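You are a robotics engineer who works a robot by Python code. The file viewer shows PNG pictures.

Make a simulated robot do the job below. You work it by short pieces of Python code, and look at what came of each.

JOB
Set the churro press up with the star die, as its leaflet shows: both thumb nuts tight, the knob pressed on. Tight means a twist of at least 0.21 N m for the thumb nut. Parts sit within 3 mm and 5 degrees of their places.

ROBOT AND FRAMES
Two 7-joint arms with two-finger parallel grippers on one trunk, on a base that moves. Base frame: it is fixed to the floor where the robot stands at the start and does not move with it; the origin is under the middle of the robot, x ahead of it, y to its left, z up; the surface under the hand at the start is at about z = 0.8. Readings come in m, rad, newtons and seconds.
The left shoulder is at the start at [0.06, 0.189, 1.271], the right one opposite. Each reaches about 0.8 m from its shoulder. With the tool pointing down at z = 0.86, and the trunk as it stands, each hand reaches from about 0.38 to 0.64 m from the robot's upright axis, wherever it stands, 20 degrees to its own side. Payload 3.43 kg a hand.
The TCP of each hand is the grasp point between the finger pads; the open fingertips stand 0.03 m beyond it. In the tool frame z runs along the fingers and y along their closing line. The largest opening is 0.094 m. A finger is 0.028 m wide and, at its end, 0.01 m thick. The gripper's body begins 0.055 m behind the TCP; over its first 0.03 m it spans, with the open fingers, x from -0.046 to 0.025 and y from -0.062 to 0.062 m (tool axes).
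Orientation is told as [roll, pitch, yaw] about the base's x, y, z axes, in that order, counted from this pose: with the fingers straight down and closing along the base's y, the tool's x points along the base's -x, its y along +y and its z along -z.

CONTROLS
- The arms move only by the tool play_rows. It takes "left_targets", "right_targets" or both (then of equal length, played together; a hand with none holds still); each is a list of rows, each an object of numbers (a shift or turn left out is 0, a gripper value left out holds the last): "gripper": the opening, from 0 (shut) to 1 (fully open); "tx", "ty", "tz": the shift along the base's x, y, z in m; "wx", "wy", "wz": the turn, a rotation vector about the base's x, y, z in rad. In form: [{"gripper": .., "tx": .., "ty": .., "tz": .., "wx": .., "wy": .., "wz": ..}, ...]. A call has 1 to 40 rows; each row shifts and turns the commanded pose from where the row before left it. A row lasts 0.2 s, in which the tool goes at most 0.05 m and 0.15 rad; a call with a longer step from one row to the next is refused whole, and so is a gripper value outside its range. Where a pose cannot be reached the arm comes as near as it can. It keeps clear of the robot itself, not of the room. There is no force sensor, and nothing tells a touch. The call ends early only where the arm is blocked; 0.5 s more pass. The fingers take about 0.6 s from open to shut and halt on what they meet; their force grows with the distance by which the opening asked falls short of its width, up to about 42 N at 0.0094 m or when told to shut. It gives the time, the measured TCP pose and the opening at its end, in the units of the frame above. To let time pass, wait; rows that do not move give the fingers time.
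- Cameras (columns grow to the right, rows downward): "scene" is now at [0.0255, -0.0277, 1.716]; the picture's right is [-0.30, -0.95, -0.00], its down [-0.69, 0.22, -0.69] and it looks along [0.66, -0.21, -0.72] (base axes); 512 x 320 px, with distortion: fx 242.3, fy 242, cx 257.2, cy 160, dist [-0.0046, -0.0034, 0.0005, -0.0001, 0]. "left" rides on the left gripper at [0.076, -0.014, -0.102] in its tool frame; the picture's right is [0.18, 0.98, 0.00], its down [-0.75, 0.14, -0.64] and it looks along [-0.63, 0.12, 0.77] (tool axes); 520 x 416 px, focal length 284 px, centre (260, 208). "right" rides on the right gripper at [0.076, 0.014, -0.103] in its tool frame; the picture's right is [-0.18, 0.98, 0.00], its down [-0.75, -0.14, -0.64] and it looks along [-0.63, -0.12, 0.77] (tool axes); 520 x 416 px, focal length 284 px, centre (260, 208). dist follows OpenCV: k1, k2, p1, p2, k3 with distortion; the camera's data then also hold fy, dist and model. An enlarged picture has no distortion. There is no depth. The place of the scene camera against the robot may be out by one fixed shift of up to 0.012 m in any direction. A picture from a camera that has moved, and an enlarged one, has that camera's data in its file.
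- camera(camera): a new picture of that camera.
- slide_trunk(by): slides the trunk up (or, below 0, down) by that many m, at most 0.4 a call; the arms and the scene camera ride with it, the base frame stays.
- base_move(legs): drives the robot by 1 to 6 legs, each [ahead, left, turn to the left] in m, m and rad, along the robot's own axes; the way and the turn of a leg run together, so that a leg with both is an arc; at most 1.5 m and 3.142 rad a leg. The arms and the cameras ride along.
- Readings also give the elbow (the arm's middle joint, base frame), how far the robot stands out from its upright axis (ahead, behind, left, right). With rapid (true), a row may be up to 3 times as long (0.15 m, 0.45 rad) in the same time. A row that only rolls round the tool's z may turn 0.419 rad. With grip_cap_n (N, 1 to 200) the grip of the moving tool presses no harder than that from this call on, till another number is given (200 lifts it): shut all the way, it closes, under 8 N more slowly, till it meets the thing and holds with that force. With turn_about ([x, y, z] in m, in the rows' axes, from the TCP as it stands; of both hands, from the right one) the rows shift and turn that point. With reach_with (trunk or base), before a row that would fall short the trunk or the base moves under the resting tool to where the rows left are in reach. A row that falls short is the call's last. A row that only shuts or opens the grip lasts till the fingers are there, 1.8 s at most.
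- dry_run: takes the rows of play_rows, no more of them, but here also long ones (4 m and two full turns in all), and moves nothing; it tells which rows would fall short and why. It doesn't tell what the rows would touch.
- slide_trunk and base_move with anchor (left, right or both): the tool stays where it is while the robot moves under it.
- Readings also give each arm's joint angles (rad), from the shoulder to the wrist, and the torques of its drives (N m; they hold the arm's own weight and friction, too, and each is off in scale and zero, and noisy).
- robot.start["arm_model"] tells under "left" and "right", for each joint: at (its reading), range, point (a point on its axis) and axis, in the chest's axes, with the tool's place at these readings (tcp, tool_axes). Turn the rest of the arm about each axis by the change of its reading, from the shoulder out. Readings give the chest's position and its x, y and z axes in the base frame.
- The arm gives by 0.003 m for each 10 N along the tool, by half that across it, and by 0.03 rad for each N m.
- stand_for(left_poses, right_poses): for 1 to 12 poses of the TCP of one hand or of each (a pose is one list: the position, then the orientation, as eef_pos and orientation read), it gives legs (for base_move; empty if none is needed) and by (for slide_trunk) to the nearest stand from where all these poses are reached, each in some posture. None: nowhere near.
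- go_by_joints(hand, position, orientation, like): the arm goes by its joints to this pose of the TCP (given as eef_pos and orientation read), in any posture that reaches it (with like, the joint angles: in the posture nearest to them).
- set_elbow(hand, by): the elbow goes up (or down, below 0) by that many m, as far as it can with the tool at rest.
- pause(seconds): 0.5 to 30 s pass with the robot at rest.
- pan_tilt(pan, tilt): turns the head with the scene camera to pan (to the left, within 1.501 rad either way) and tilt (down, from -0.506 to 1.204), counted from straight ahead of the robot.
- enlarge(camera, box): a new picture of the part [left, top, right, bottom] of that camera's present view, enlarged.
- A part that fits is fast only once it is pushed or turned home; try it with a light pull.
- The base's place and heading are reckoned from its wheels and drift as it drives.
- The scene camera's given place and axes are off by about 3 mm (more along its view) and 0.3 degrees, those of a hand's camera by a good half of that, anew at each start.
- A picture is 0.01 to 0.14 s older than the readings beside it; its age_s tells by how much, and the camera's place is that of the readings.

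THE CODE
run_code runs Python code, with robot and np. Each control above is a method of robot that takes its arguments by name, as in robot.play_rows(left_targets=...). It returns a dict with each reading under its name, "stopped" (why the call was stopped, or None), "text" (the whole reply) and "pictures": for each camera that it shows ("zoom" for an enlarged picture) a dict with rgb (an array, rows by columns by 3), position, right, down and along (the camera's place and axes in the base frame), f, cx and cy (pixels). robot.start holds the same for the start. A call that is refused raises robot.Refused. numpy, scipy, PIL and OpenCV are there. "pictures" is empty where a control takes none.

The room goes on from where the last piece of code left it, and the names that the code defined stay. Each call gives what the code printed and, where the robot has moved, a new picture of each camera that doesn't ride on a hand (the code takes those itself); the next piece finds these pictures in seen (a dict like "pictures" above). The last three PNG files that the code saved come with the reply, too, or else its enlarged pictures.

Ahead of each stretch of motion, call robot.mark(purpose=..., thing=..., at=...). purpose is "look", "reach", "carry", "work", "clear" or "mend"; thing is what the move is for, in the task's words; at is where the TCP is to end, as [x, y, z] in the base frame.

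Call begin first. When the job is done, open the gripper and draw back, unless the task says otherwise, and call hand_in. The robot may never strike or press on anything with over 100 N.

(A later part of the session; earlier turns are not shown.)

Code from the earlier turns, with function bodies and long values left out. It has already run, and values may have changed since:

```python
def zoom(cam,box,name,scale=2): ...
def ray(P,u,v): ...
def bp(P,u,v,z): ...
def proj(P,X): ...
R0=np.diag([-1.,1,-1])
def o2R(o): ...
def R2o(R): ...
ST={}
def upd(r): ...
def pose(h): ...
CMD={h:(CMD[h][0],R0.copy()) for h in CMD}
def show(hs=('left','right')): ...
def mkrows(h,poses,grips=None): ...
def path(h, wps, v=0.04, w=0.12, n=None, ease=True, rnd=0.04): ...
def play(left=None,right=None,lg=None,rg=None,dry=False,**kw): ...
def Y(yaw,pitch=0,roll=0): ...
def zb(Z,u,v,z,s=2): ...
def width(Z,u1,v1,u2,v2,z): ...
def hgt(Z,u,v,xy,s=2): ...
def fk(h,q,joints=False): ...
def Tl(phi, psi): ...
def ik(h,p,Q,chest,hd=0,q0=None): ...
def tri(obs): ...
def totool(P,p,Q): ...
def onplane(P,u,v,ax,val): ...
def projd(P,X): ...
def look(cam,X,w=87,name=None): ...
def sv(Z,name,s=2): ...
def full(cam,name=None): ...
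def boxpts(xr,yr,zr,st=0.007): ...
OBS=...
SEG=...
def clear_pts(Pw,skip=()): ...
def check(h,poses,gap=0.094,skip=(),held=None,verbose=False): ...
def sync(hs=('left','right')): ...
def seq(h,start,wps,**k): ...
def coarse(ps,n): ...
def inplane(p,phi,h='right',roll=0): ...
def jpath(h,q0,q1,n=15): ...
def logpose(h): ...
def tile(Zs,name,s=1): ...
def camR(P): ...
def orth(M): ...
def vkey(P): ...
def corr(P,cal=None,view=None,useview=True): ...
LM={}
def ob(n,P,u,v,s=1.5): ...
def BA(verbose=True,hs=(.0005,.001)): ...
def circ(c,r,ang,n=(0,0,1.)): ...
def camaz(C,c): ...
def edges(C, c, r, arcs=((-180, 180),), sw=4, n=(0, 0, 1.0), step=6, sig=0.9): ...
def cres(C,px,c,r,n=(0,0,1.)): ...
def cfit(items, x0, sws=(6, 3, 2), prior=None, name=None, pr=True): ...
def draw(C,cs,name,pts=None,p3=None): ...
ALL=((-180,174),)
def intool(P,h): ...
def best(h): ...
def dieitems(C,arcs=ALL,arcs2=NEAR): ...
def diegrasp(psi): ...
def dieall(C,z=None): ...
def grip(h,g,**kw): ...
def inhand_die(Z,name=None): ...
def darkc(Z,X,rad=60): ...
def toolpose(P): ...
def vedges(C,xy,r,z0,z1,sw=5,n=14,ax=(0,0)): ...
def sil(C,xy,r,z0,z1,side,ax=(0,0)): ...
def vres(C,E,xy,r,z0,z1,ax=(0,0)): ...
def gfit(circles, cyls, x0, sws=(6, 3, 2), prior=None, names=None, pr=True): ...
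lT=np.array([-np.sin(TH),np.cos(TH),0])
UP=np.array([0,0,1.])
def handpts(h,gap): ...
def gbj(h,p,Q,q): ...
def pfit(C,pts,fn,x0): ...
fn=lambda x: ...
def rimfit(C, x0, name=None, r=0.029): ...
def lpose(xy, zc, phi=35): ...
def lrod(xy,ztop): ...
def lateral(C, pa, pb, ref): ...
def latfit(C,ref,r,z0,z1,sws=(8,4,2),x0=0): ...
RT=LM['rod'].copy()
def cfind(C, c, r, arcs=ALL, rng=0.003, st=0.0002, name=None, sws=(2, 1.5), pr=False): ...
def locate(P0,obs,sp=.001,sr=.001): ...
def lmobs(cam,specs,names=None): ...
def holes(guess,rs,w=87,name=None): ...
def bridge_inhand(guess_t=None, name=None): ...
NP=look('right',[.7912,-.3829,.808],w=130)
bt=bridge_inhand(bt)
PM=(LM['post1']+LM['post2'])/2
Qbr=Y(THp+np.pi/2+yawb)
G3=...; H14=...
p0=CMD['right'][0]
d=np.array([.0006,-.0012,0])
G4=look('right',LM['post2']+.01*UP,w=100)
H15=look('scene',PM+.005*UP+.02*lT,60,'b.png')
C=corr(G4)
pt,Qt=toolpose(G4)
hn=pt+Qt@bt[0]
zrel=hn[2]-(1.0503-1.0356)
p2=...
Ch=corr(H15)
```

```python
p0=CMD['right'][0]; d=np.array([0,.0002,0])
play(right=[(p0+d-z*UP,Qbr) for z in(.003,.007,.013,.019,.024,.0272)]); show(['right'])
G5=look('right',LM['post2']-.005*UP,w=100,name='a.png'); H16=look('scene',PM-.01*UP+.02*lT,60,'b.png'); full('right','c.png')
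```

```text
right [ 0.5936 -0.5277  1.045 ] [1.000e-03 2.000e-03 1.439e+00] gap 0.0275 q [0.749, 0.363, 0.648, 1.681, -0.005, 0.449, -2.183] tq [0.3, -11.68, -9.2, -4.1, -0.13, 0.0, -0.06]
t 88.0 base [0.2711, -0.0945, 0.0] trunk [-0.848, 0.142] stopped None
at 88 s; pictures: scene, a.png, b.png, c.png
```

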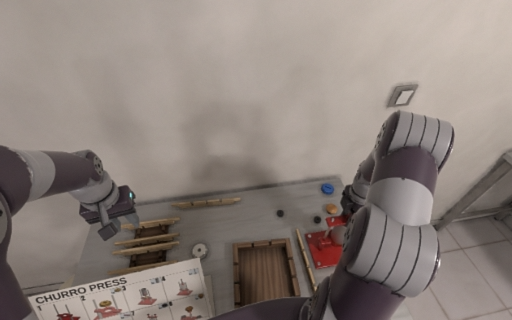

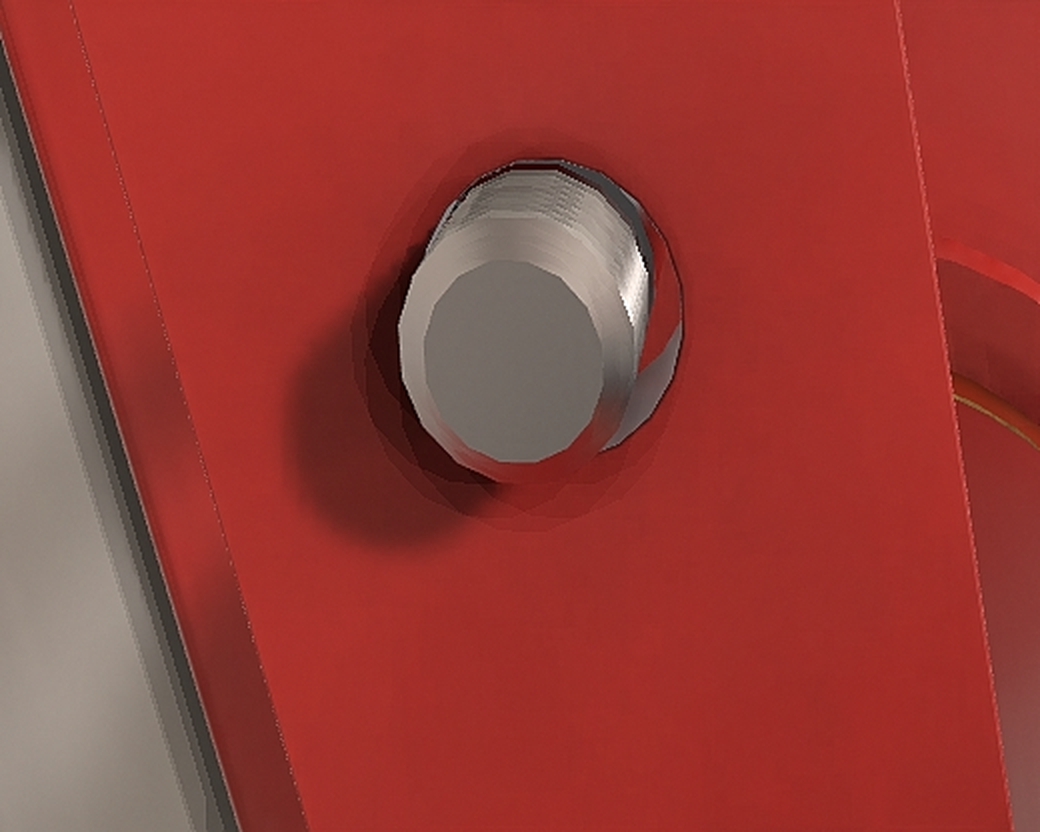

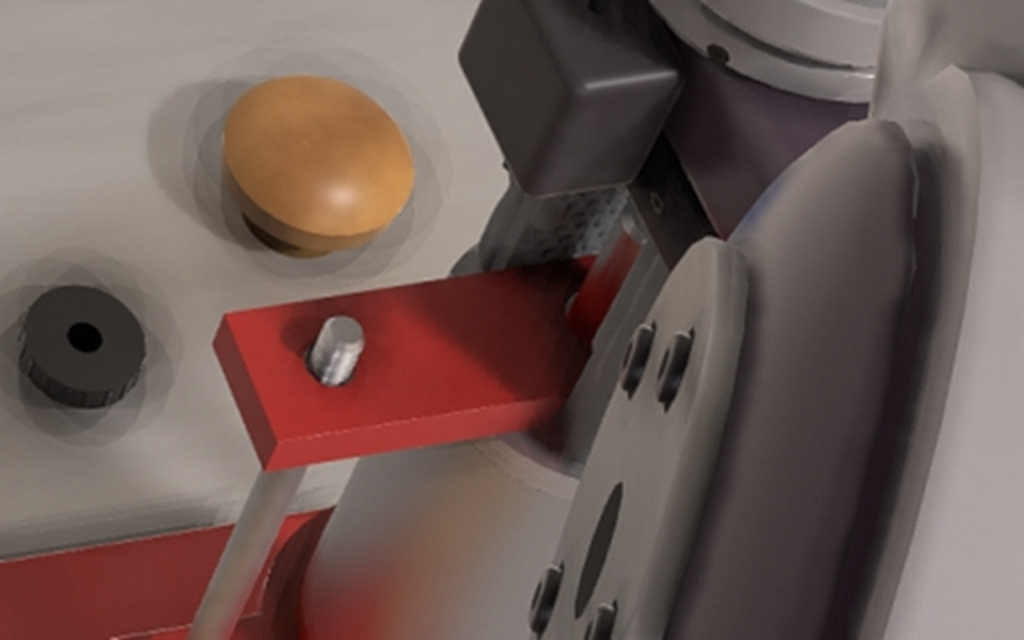

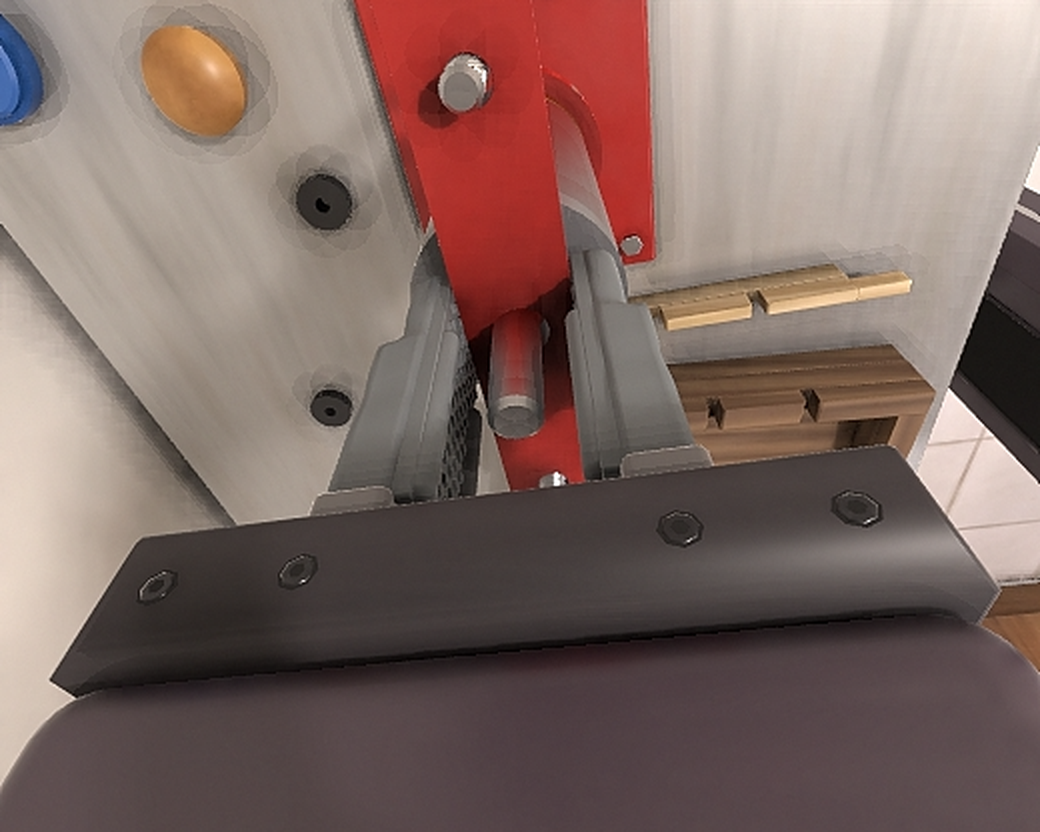

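```python
robot.mark(purpose='clear',thing='bridge bar',at=[float(PM[0]),float(PM[1]),1.10])
p0=CMD['right'][0]
play(right=[(p0,Qbr)],rg=[.48]); show(['right'])
G6=look('right',LM['post2']-.005*UP,w=100); C=corr(G6); pt,Qt=toolpose(G6)
tip=cfit([(C,lambda x:(x[:3],.003),ALL)],cfind(C,np.r_[LM['post2'][:2],pt[2]-.0078],.003),sws=(2,2),name='a.png')
C=corr(NP); x=cfind(C,[.7912,-.3829,.8115],.0041); y=cfit([(C,lambda y:([y[0],y[1],.8115],y[2]),ALL),(C,lambda y:([y[0],y[1],.8115],y[3]),ALL)],np.r_[x[:2],.0041,.0152],sws=(5,3,2),name='b.png')
print(cfit([(C,lambda z:([y[0],y[1],z[0]],y[3]),((-50,50),))],[.7995],sws=(6,3,2),name='c.png'))
```

```text
right [ 0.5917 -0.5285  1.0436] [1.000e-03 2.000e-03 1.439e+00] gap 0.0455 q [0.75, 0.367, 0.646, 1.677, -0.005, 0.452, -2.185] tq [-0.41, -11.41, -9.18, -4.04, -0.15, 0.11, 0.02]
t 88.5 base [0.2711, -0.0945, 0.0] trunk [-0.848, 0.142] stopped None
fit [ 0.5833 -0.5845  1.035 ] n [59] med [0.21]
fit [ 0.7925 -0.3843  0.0044  0.0152] n [60, 53] med [0.06, 0.19]
fit [0.7986] n [7] med [0.46]
[0.79858084]
at 89 s; pictures: scene, a.png, b.png, c.png
```

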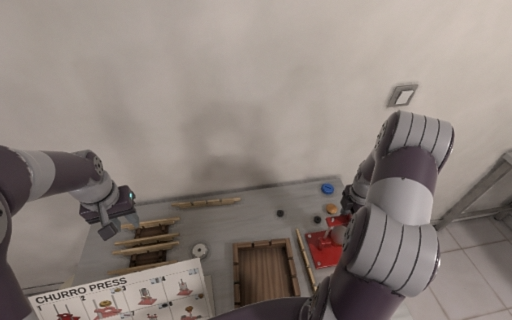

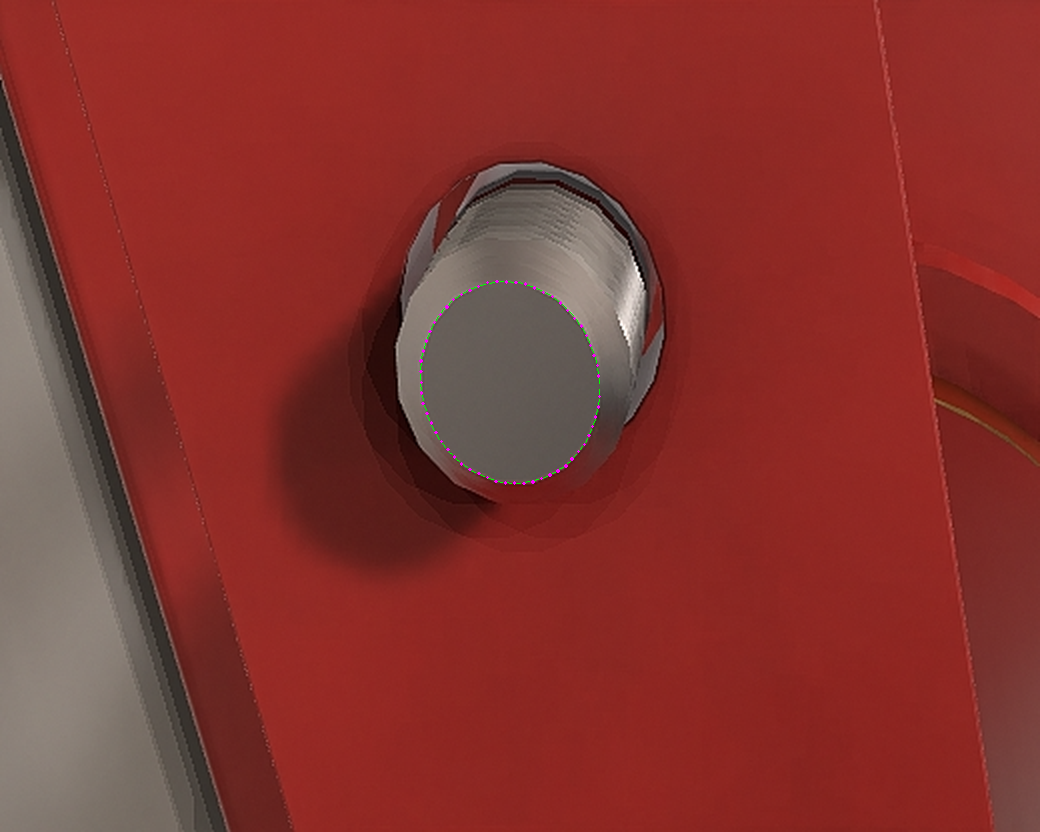

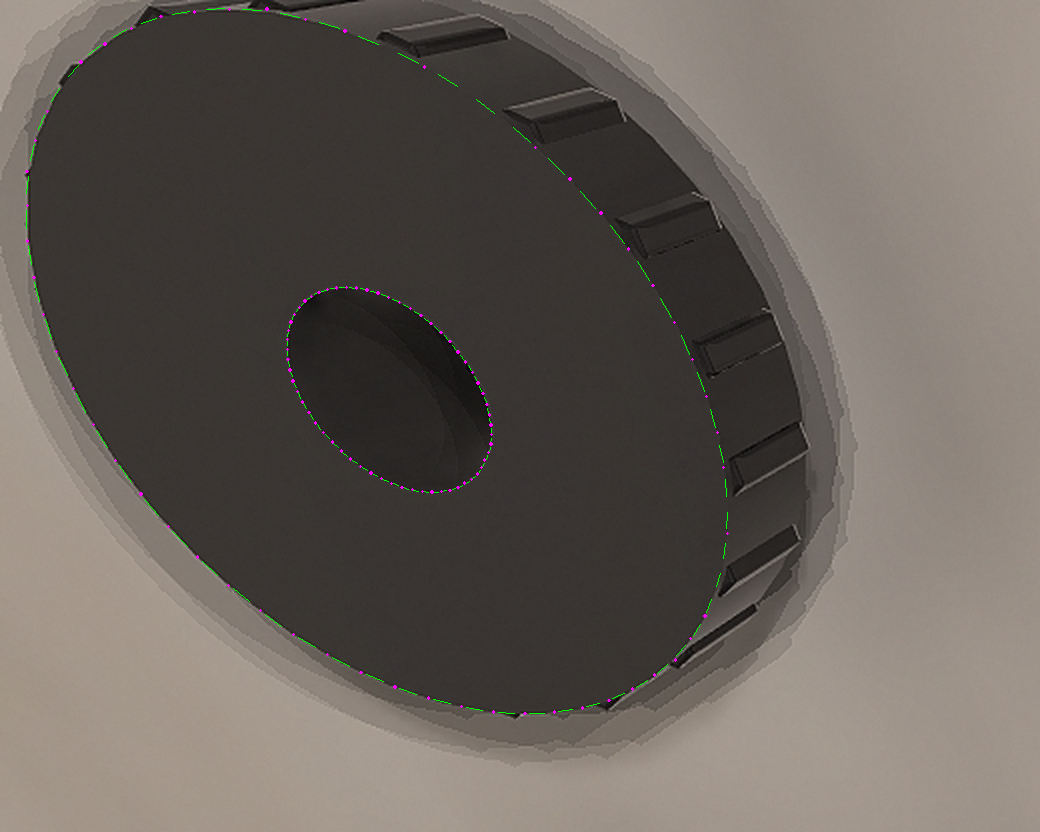

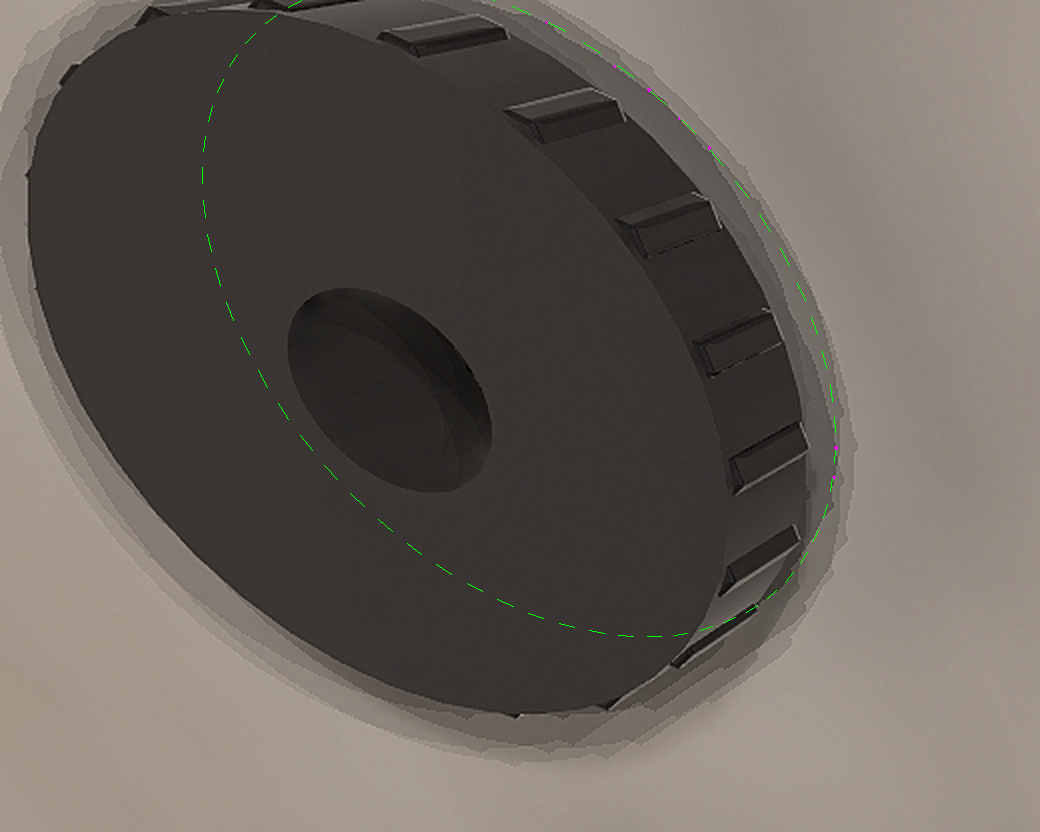

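```python
SEG['bridge']=(tuple(LM['post1'][:2]),tuple(LM['post2'][:2]),.015,1.023)
N1p=np.array([.7915,-.3832,.812]); Qn=Y(1.75); pre=np.r_[N1p[:2],.885]
p0=CMD['right'][0]
ps=path('right',[(p0+.055*UP,Qbr),(p0+.07*UP+[.025,.015,0],Y(1.47)),([.71,-.44,1.07],Y(1.6)),([.78,-.39,.96],Y(1.72)),(pre,Qn)],v=.042)
print(len(ps)); check('right',ps,gap=.046,skip=('barrel',)); r=play(right=ps+[(np.r_[N1p[:2],.834],Qn)],dry=True)
if 'every row' in r['text']:
    robot.mark(purpose='reach',thing='first thumb nut',at=[float(N1p[0]),float(N1p[1]),.834])
    play(right=ps); show(['right']); logpose('right')
    U1=look('right',N1p,w=87); C=corr(U1); x=cfind(C,N1p,.0044); y=cfit([(C,lambda y:(y[:3],.0152),ALL),(C,lambda y:(y[:3],y[3]),ALL)],np.r_[x,.0044],sws=(3,2),name='a.png'); pt,Qt=toolpose(U1); print('nut-tool',(y[:3]-pt)*1000)
```

```text
13
{'finger': (0.008, 'bridge', 0), 'carr': (0.038, 'rod', 0), 'body': (0.053, 'rod', 0), 'wrist': (0.098, 'wall', 12), 'cam': (0.104, 'rod', 0), 'fore': (0.11, 'wall', 12)} q end [ 0.21  1.15  0.45  1.    0.    0.55 -1.97]
every row is in reach
right [ 0.7912 -0.3813  0.8847] [0.002 0.003 1.754] gap 0.0455 q [0.208, 1.131, 0.464, 1.004, -0.009, 0.541, -1.953] tq [-0.11, -17.03, -9.26, -3.81, -0.07, 0.01, 0.0]
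t 91.5 base [0.2711, -0.0945, 0.0] trunk [-0.848, 0.142] stopped None
cam in tool [ 0.0766  0.0156 -0.1019] [-0.6303 -0.1192  0.7672] [-1.867e-01  9.824e-01 -8.000e-04] | read-cmd [-0.3  1.9 -0.3] [-3.3  1.4  4. ] | fk-read [-0.9  0.8 -0. ]
fit [ 0.7904 -0.3831  0.8103  0.0045] n [55, 60] med [0.14, 0.11]
nut-tool [  0.66535357  -1.02633754 -73.85799661]
at 92 s; pictures: scene, a.png
```

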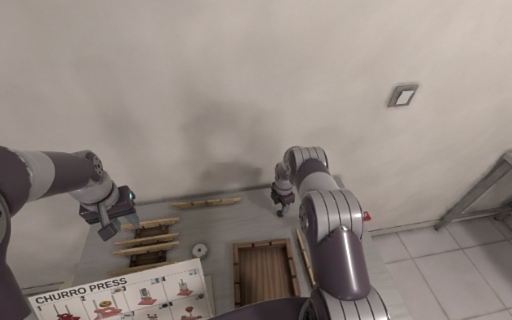

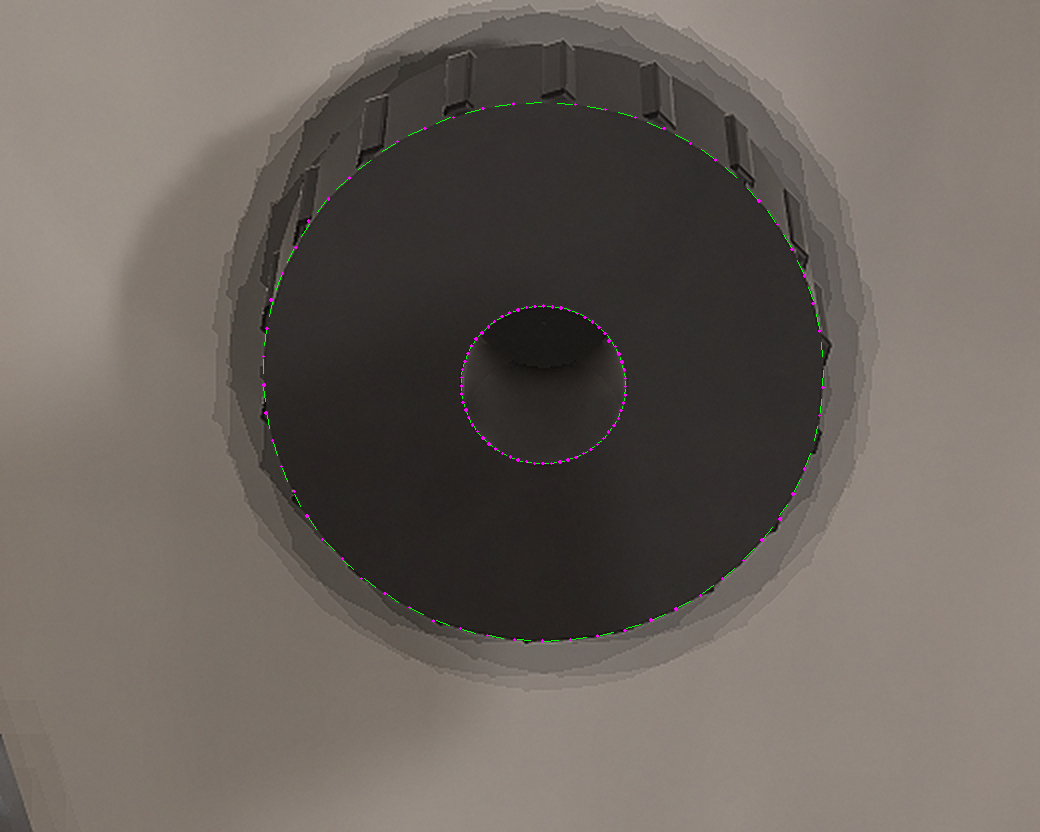

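```python
RN=.015; RH=.0044
def nutfit(guess_t,name=None,w=100,hole=True):
    # nut's top centre in the tool frame
    pb,Qb=best('right'); P=look('right',pb+Qb@guess_t,w=w); T=intool(P,'right'); W=dict(T)
    for k in('position','right','down','along'): W[k]=R0@T[k]
    x=cfind(W,R0@guess_t,RH if hole else RN,rng=.004,sws=(3,2))
    it=[(W,lambda y:(y[:3],RN),ALL)]+([(W,lambda y:(y[:3],RH),ALL)] if hole else [])
    y=cfit(it,x,sws=(6,3,2),name=name); return R0.T@y,P
nt,_=nutfit(np.array([0,0,.072])); print(nt, Qt@nt)
p0=CMD['right'][0]; gn=p0+Qt@nt+.0222*UP; print(gn)
play(right=path('right',[(gn+.02*UP,Qn),(gn,Qn)],v=.025)); show(['right'])
nt,_=nutfit(np.array([0,0,.0222]),'a.png'); print(nt)
```

```text
fit [-0.0019 -0.0005 -0.0713] n [53, 58] med [0.18, 0.08]
[ 0.00187856 -0.00049971  0.07130229] [ 0.00065488 -0.00211042 -0.07129455]
[ 0.79215488 -0.38531042  0.83590545]
right [ 0.7917 -0.3846  0.8351] [-1.000e-03  5.000e-03  1.751e+00] gap 0.0455 q [0.213, 1.312, 0.421, 0.873, -0.009, 0.534, -1.957] tq [-0.24, -17.6, -8.88, -3.84, -0.12, -0.06, 0.01]
t 92.7 base [0.2712, -0.0945, 0.0] trunk [-0.848, 0.142] stopped None
fit [ 0.0006  0.0009 -0.0222] n [51, 42] med [0.17, 0.13]
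[-0.00062687  0.0008507   0.02216881]
at 93 s; pictures: scene, a.png
```

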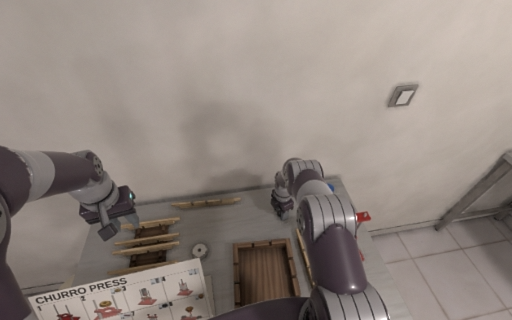

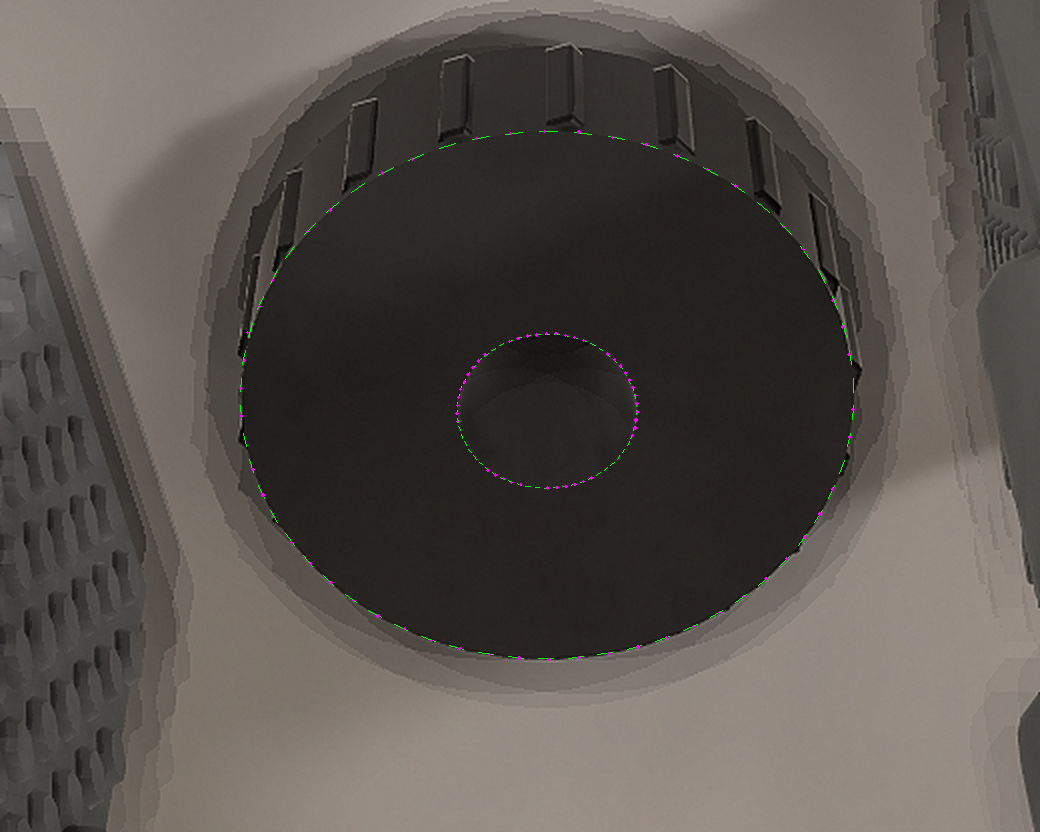

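```python
p1=CMD['right'][0]+Qn@np.array([-.0013,.0007,0])
play(right=[(p1,Qn)]*2,rg=[.4,None]); grip('right',0.0)
nt,_=nutfit(np.array([0.0007,0,.0222])); print(nt)
del OBS['nut1']
def q1at(xy): return -np.arctan2(xy[1]-(ST['chest position'][1]-.188),xy[0]-(ST['chest position'][0]+.0592))
P1=LM['post1'].copy(); YAW0=2.90-q1at(P1); Qs=Y(YAW0); print(YAW0)
tn=np.r_[P1[:2],P1[2]+.013+.004]-Qs@nt
heldn=np.vstack([circ([0,0,z],.0155,np.linspace(0,6.28,20)) for z in(.022,.035)])
p0=CMD['right'][0]
ps=path('right',[(p0+.06*UP,Qn),([.74,-.41,1.03],Y(1.98)),([.66,-.45,1.10],Y(2.2)),(tn+.018*UP,Qs),(tn,Qs)],v=.04)
print(len(ps)); check('right',ps[1:],gap=.03,held=heldn)
r=play(right=ps+[(tn-.005*UP,Y(YAW0-k*.41)) for k in range(15)],dry=True)
```

```text
gap 0.0284 None
fit [ 0.0001  0.     -0.022 ] n [46, 49] med [0.45, 0.18]
[-1.05099787e-04  1.24191602e-06  2.19626469e-02]
2.280604192196704
13
{'finger': (0.013, 'post1', 11), 'carr': (0.053, 'rod', 11), 'body': (0.071, 'rod', 11), 'wrist': (0.099, 'wall', 0), 'cam': (0.107, 'rod', 11), 'held': (0.011, 'post1', 11), 'fore': (0.11, 'wall', 0)} q end [ 0.62  0.22  0.64  1.82  0.    0.46 -2.9 ]
every row is in reach
at 94 s; pictures: scene, 419_zoom.png
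```

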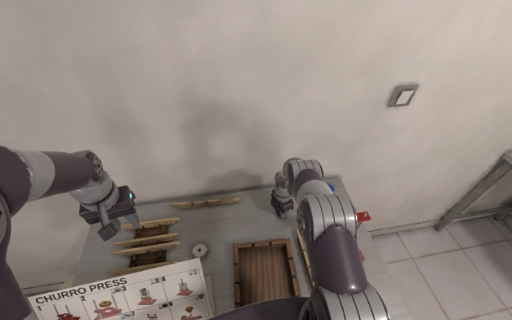

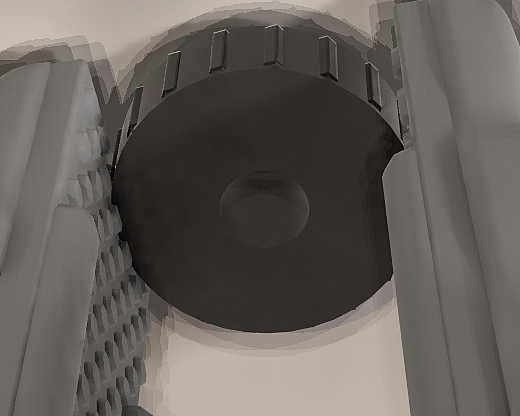

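```python
robot.mark(purpose='carry',thing='first thumb nut',at=[float(tn[0]),float(tn[1]),float(tn[2]-.005)])
play(right=ps); show(['right']); logpose('right')
U2=full('right','a.png'); H17=look('scene',P1+.005*UP,45,'b.png'); U3=look('right',P1+.005*UP,w=130,name='c.png')
```

```text
right [ 0.5983 -0.4717  1.0747] [4.00e-03 1.00e-03 2.28e+00] gap 0.0284 q [0.611, 0.208, 0.661, 1.813, -0.007, 0.457, -2.885] tq [0.0, -10.75, -8.7, -3.37, -0.11, -0.05, 0.01]
t 96.8 base [0.2712, -0.0945, 0.0] trunk [-0.848, 0.142] stopped None
cam in tool [ 0.0756  0.0158 -0.1027] [-0.6316 -0.1184  0.7662] [-1.833e-01  9.831e-01  7.000e-04] | read-cmd [-0.1  1.2 -0. ] [-3.4  2.4 -0.6] | fk-read [-0.8  0.6 -0.7]
at 97 s; pictures: scene, a.png, b.png, c.png
```

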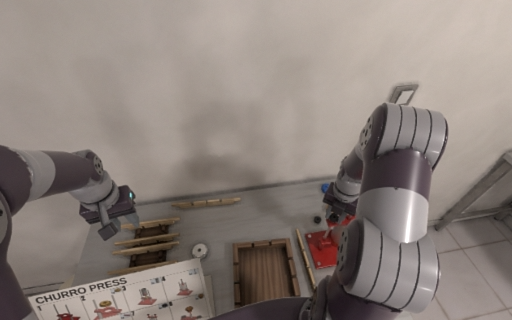

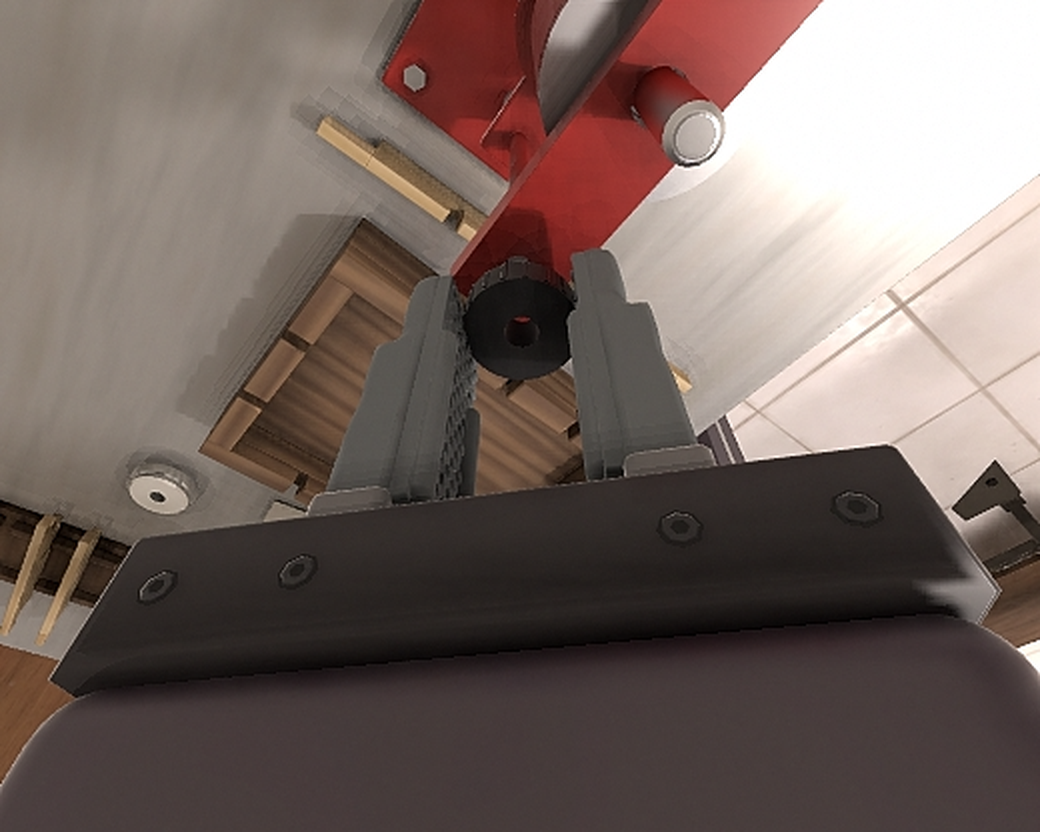

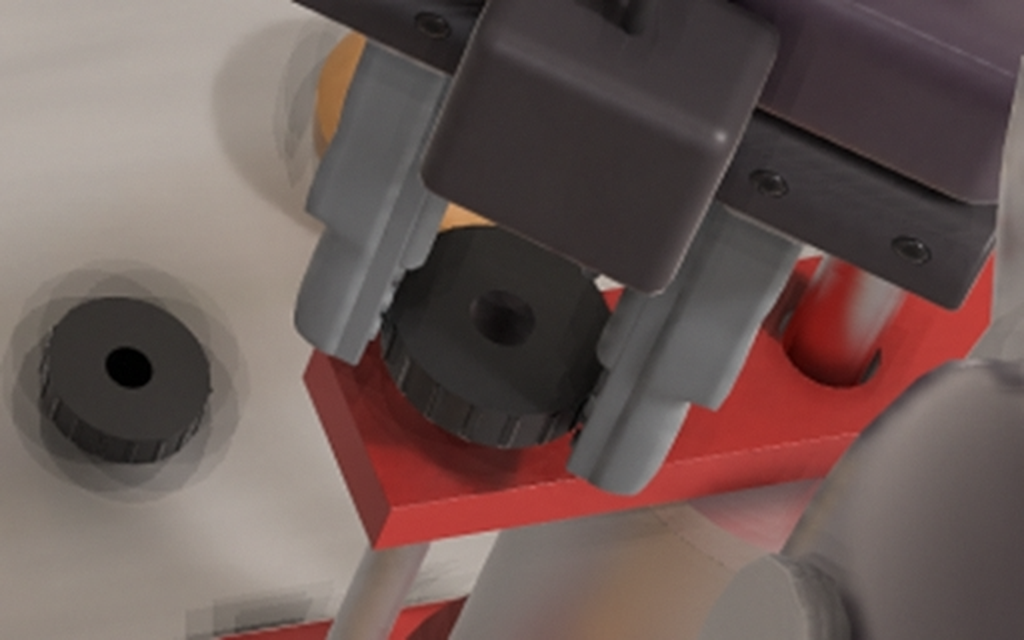

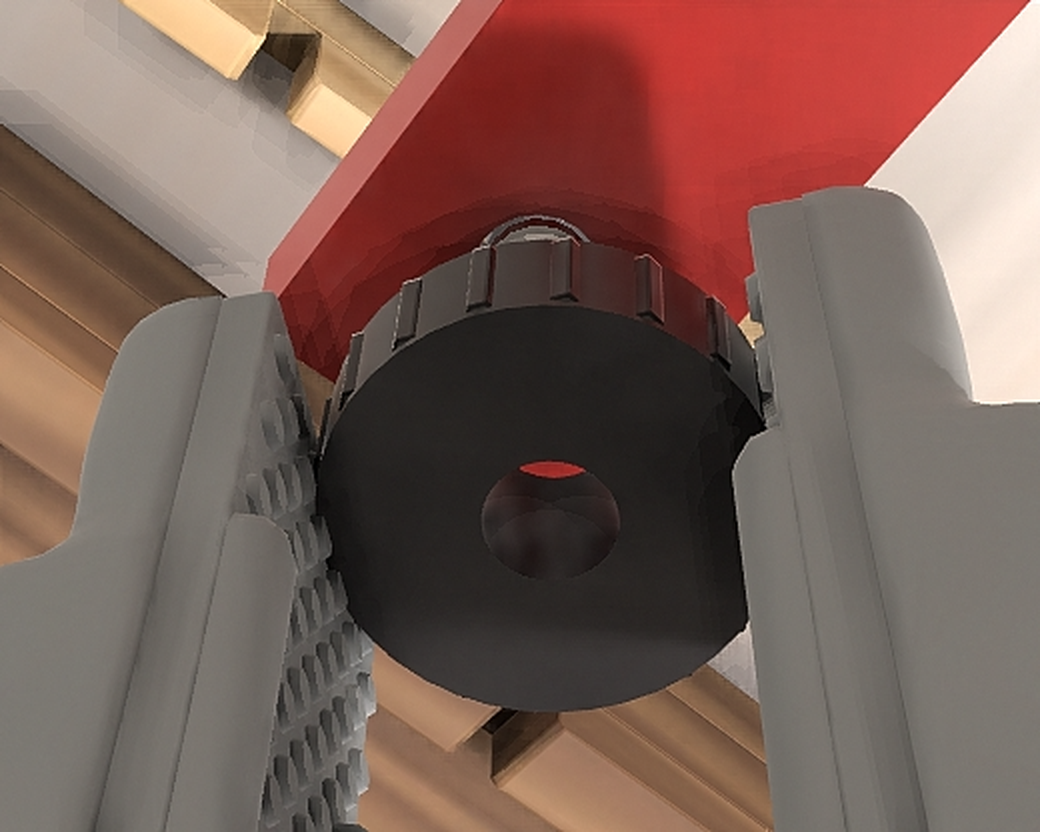

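```python
LM['foot1']=np.r_[LM['post1'][:2],.8843]; LM['foot2']=np.r_[LM['post2'][:2],.8843]
Pf=look('right',LM['foot1'],name='a.png'); Pr=look('right',LM['rod'],w=100)
Cr=corr(Pr,useview=False); xr=cfind(Cr,LM['rod'],.0045,name='b.png'); print('rod in view',(xr-LM['rod'])*1000)
nt2,_=nutfit(nt); pt,Qt=toolpose(U3); print('nut in view',(pt+Qt@nt-P1)*1000)
C=corr(U3); print('bridge hole',(pfit(C,[(484,240),(505,222),(540,215),(570,224),(588,240)],lambda x:([x[0],x[1],1.023],.00475),P1[:2])-P1[:2])*1000)
Ch=corr(H17); print('head post',latfit(Ch,P1,.004,.985,1.0,sws=(10,5,3)),'nut',lateral(Ch,(502,317),(502,317),P1),(zb(Ch,502,317,1.0526)-P1)*1000)
```

```text
rod in view [-0.83733523 -1.37941797  0.        ]
fit [ 0.0001 -0.     -0.022 ] n [45, 52] med [0.43, 0.2]
nut in view [-1.9737075   0.41069938 17.25907407]
bridge hole [ 0.04752216 -1.1279098 ]
head post (array([0.11213874, 4.09797664]), array([0.75662248, 0.65385199])) nut (array([-0.08,  0.  ]), array([0.757, 0.654])) [-2.09173229  2.29143725 16.86204754]
at 97 s; pictures: a.png, b.png
```

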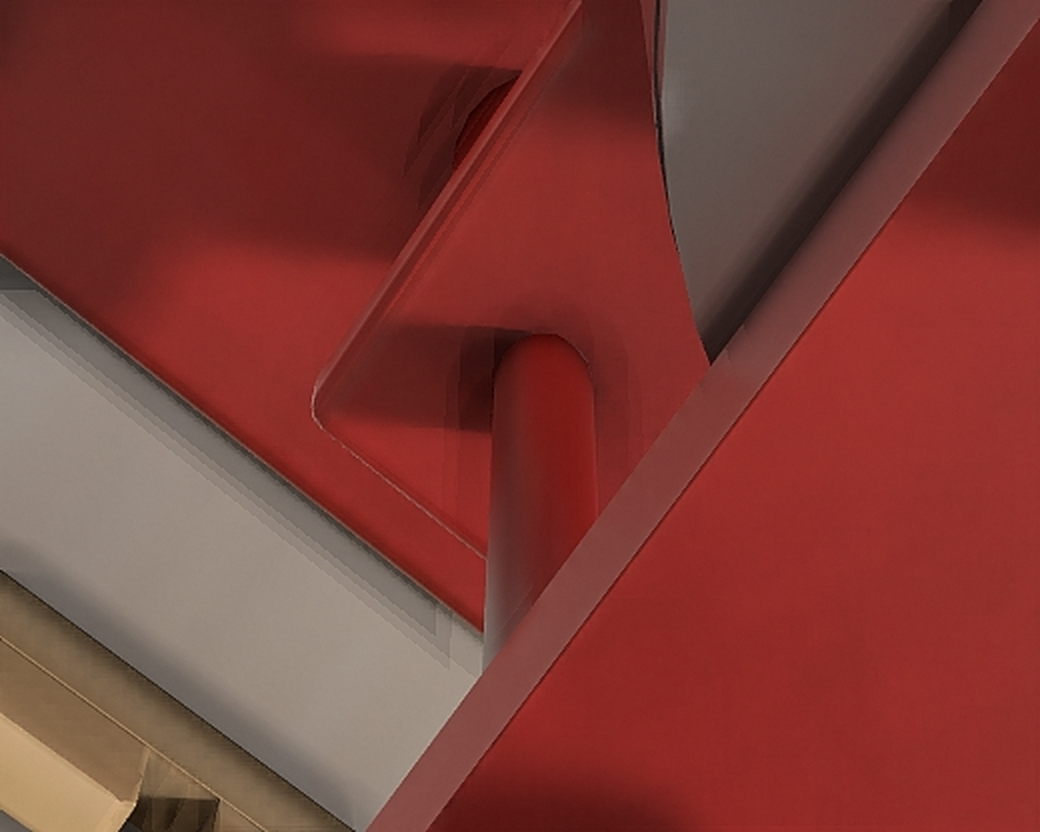

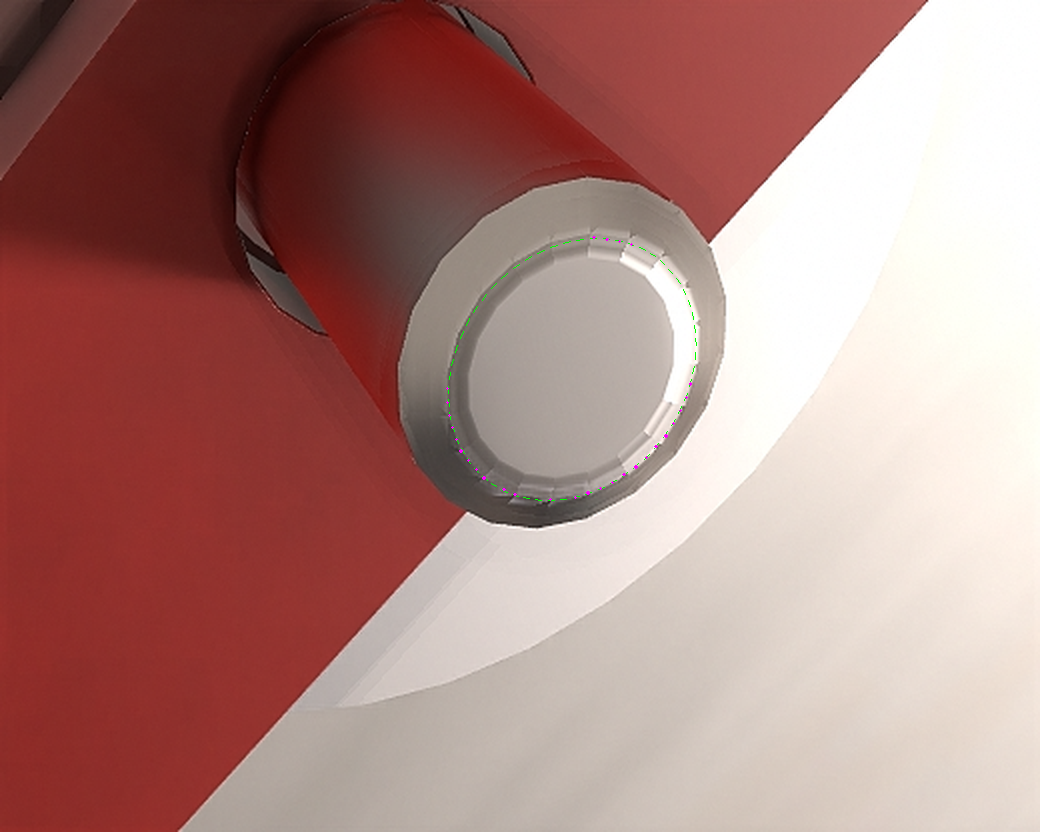

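```python
Cf=corr(Pf,useview=False); xf=pfit(Cf,[(496,378),(510,348),(542,333),(575,346),(594,385)],lambda x:([x[0],x[1],.8843],.004),P1[:2]); print('foot in view',(xf-P1[:2])*1000)
print('post lateral',latfit(Cf,P1,.004,.89,.905))
print('nut - post by foot',((pt+Qt@nt)[:2]-xf)*1000)
```

```text
foot in view [-0.1681978  -1.24125281]
post lateral (array([0.72511789, 4.04252158]), array([-0.87178223, -0.4898936 ]))
nut - post by foot [-1.8055097   1.65195219]
at 97 s; pictures: none, as the robot has not moved
```

```python
p0=CMD['right'][0]; d=np.array([.0019,-.0019,0])
play(right=[(p0+d*f-z*UP,Qs) for f,z in((.7,.0005),(1,.0015),(1,.003),(1,.005),(1,.0065))]); show(['right'])
def rodtip(name=None):
    P=look('right',LM['rod'],w=100); C=corr(P,useview=False); pt,Qt=toolpose(P)
    return P,C,pt
nt2,_=nutfit(nt,'a.png'); H18=look('scene',P1+.005*UP,45,'b.png'); Ch=corr(H18)
Pr2=look('right',LM['rod'],w=100,name='c.png')
```

```text
right [ 0.6016 -0.4757  1.0688] [2.000e-03 1.000e-03 2.282e+00] gap 0.0284 q [0.613, 0.229, 0.665, 1.798, -0.005, 0.449, -2.89] tq [0.07, -10.51, -8.35, -3.58, -0.1, -0.09, -0.02]
t 98.1 base [0.2711, -0.0945, 0.0] trunk [-0.848, 0.142] stopped None
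fit [ 0.0001  0.     -0.022 ] n [45, 55] med [0.38, 0.17]
at 98 s; pictures: scene, a.png, b.png, c.png
```

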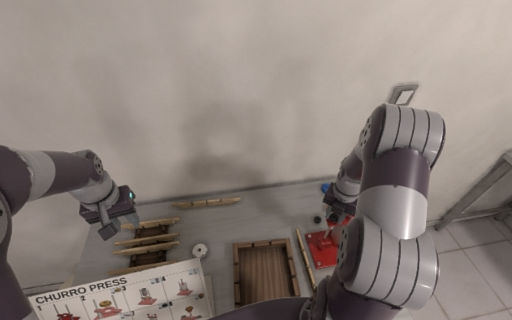

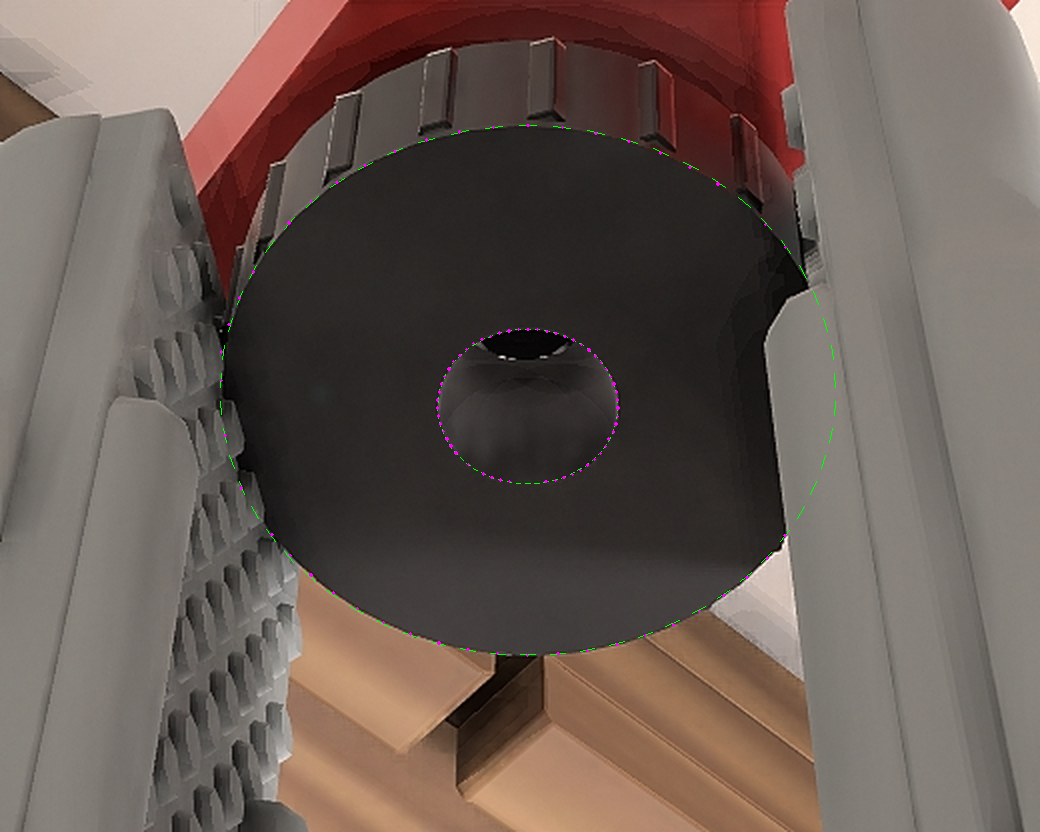

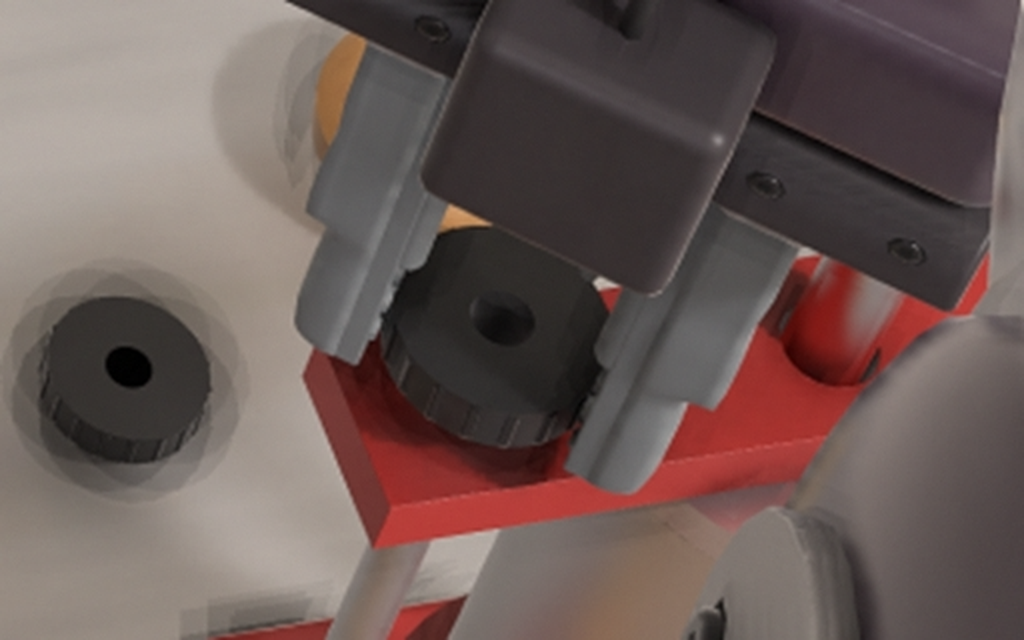

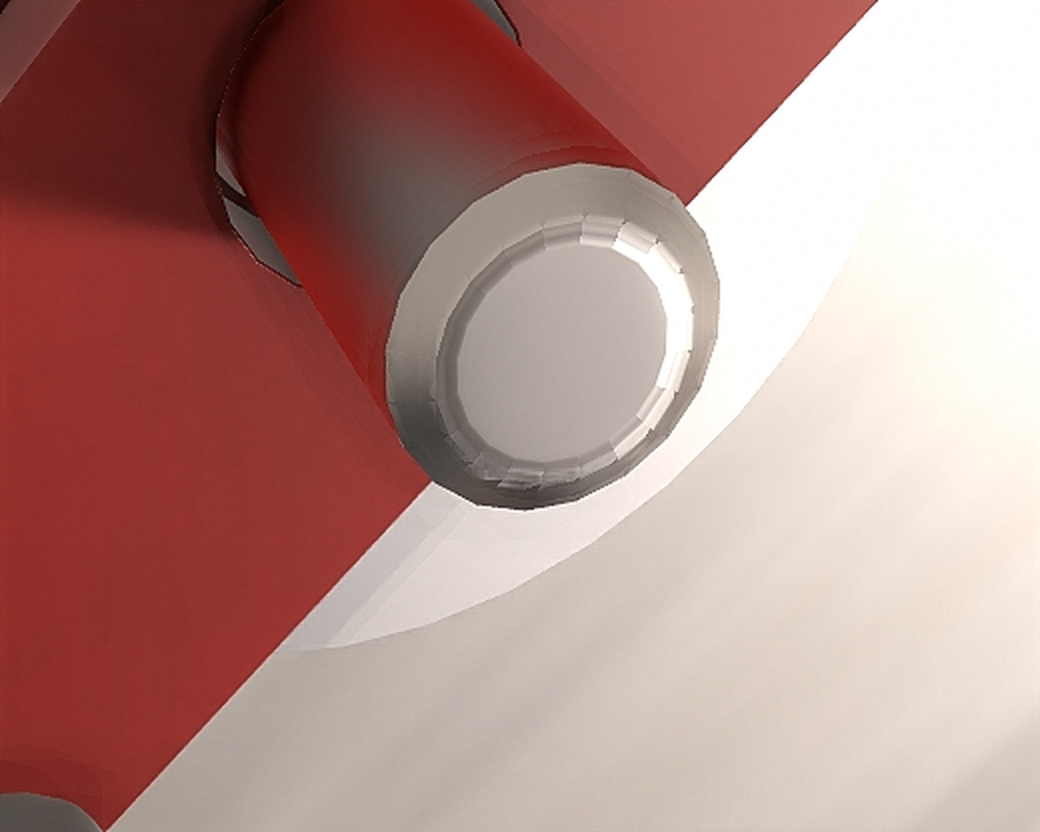

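```python
def rel(P):
    # camera with the tool's place as origin, axes as in the base frame
    C=corr(P,useview=False); T=intool(P,'right'); Q=camR(C)@camR(T).T; C['position']=Q@T['position']; return C,Q
def rodrel(P,pts):
    C,Q=rel(P); fn=lambda x:(x[:3],.006); x=pfit(C,pts,fn,LM['rod']-CMD['right'][0]); return cfit([(C,fn,((30,330),))],x,sws=(2,2),pr=False)
a=rodrel(Pr,[(400,380),(470,505),(540,527),(660,470),(724,330),(690,215),(590,177),(450,250)]); b=rodrel(Pr2,[(387,360),(440,488),(525,510),(650,455),(719,310),(685,205),(582,163),(430,240)])
print(a,b,'hand moved',(a-b)*1000)
Pf2=look('right',LM['foot1'],name='a.png')
for P in (Pf,Pf2):
    C,Q=rel(P); g=LM['foot1']-(p0 if P is Pf else CMD['right'][0]); x=cfind(C,g,.004,((-80,80),),rng=.004); print('foot rel. nut',(x-Q@nt)*1000)
```

```text
[-0.00513247 -0.05783536 -0.01726819] [-0.00721354 -0.05520498 -0.0116177 ] hand moved [ 2.0810735  -2.63038707 -5.65048679]
foot rel. nut [   1.74454622   -1.14739806 -168.43797939]
foot rel. nut [  -0.17925449    1.12905477 -161.93781739]
at 98 s; pictures: a.png
```

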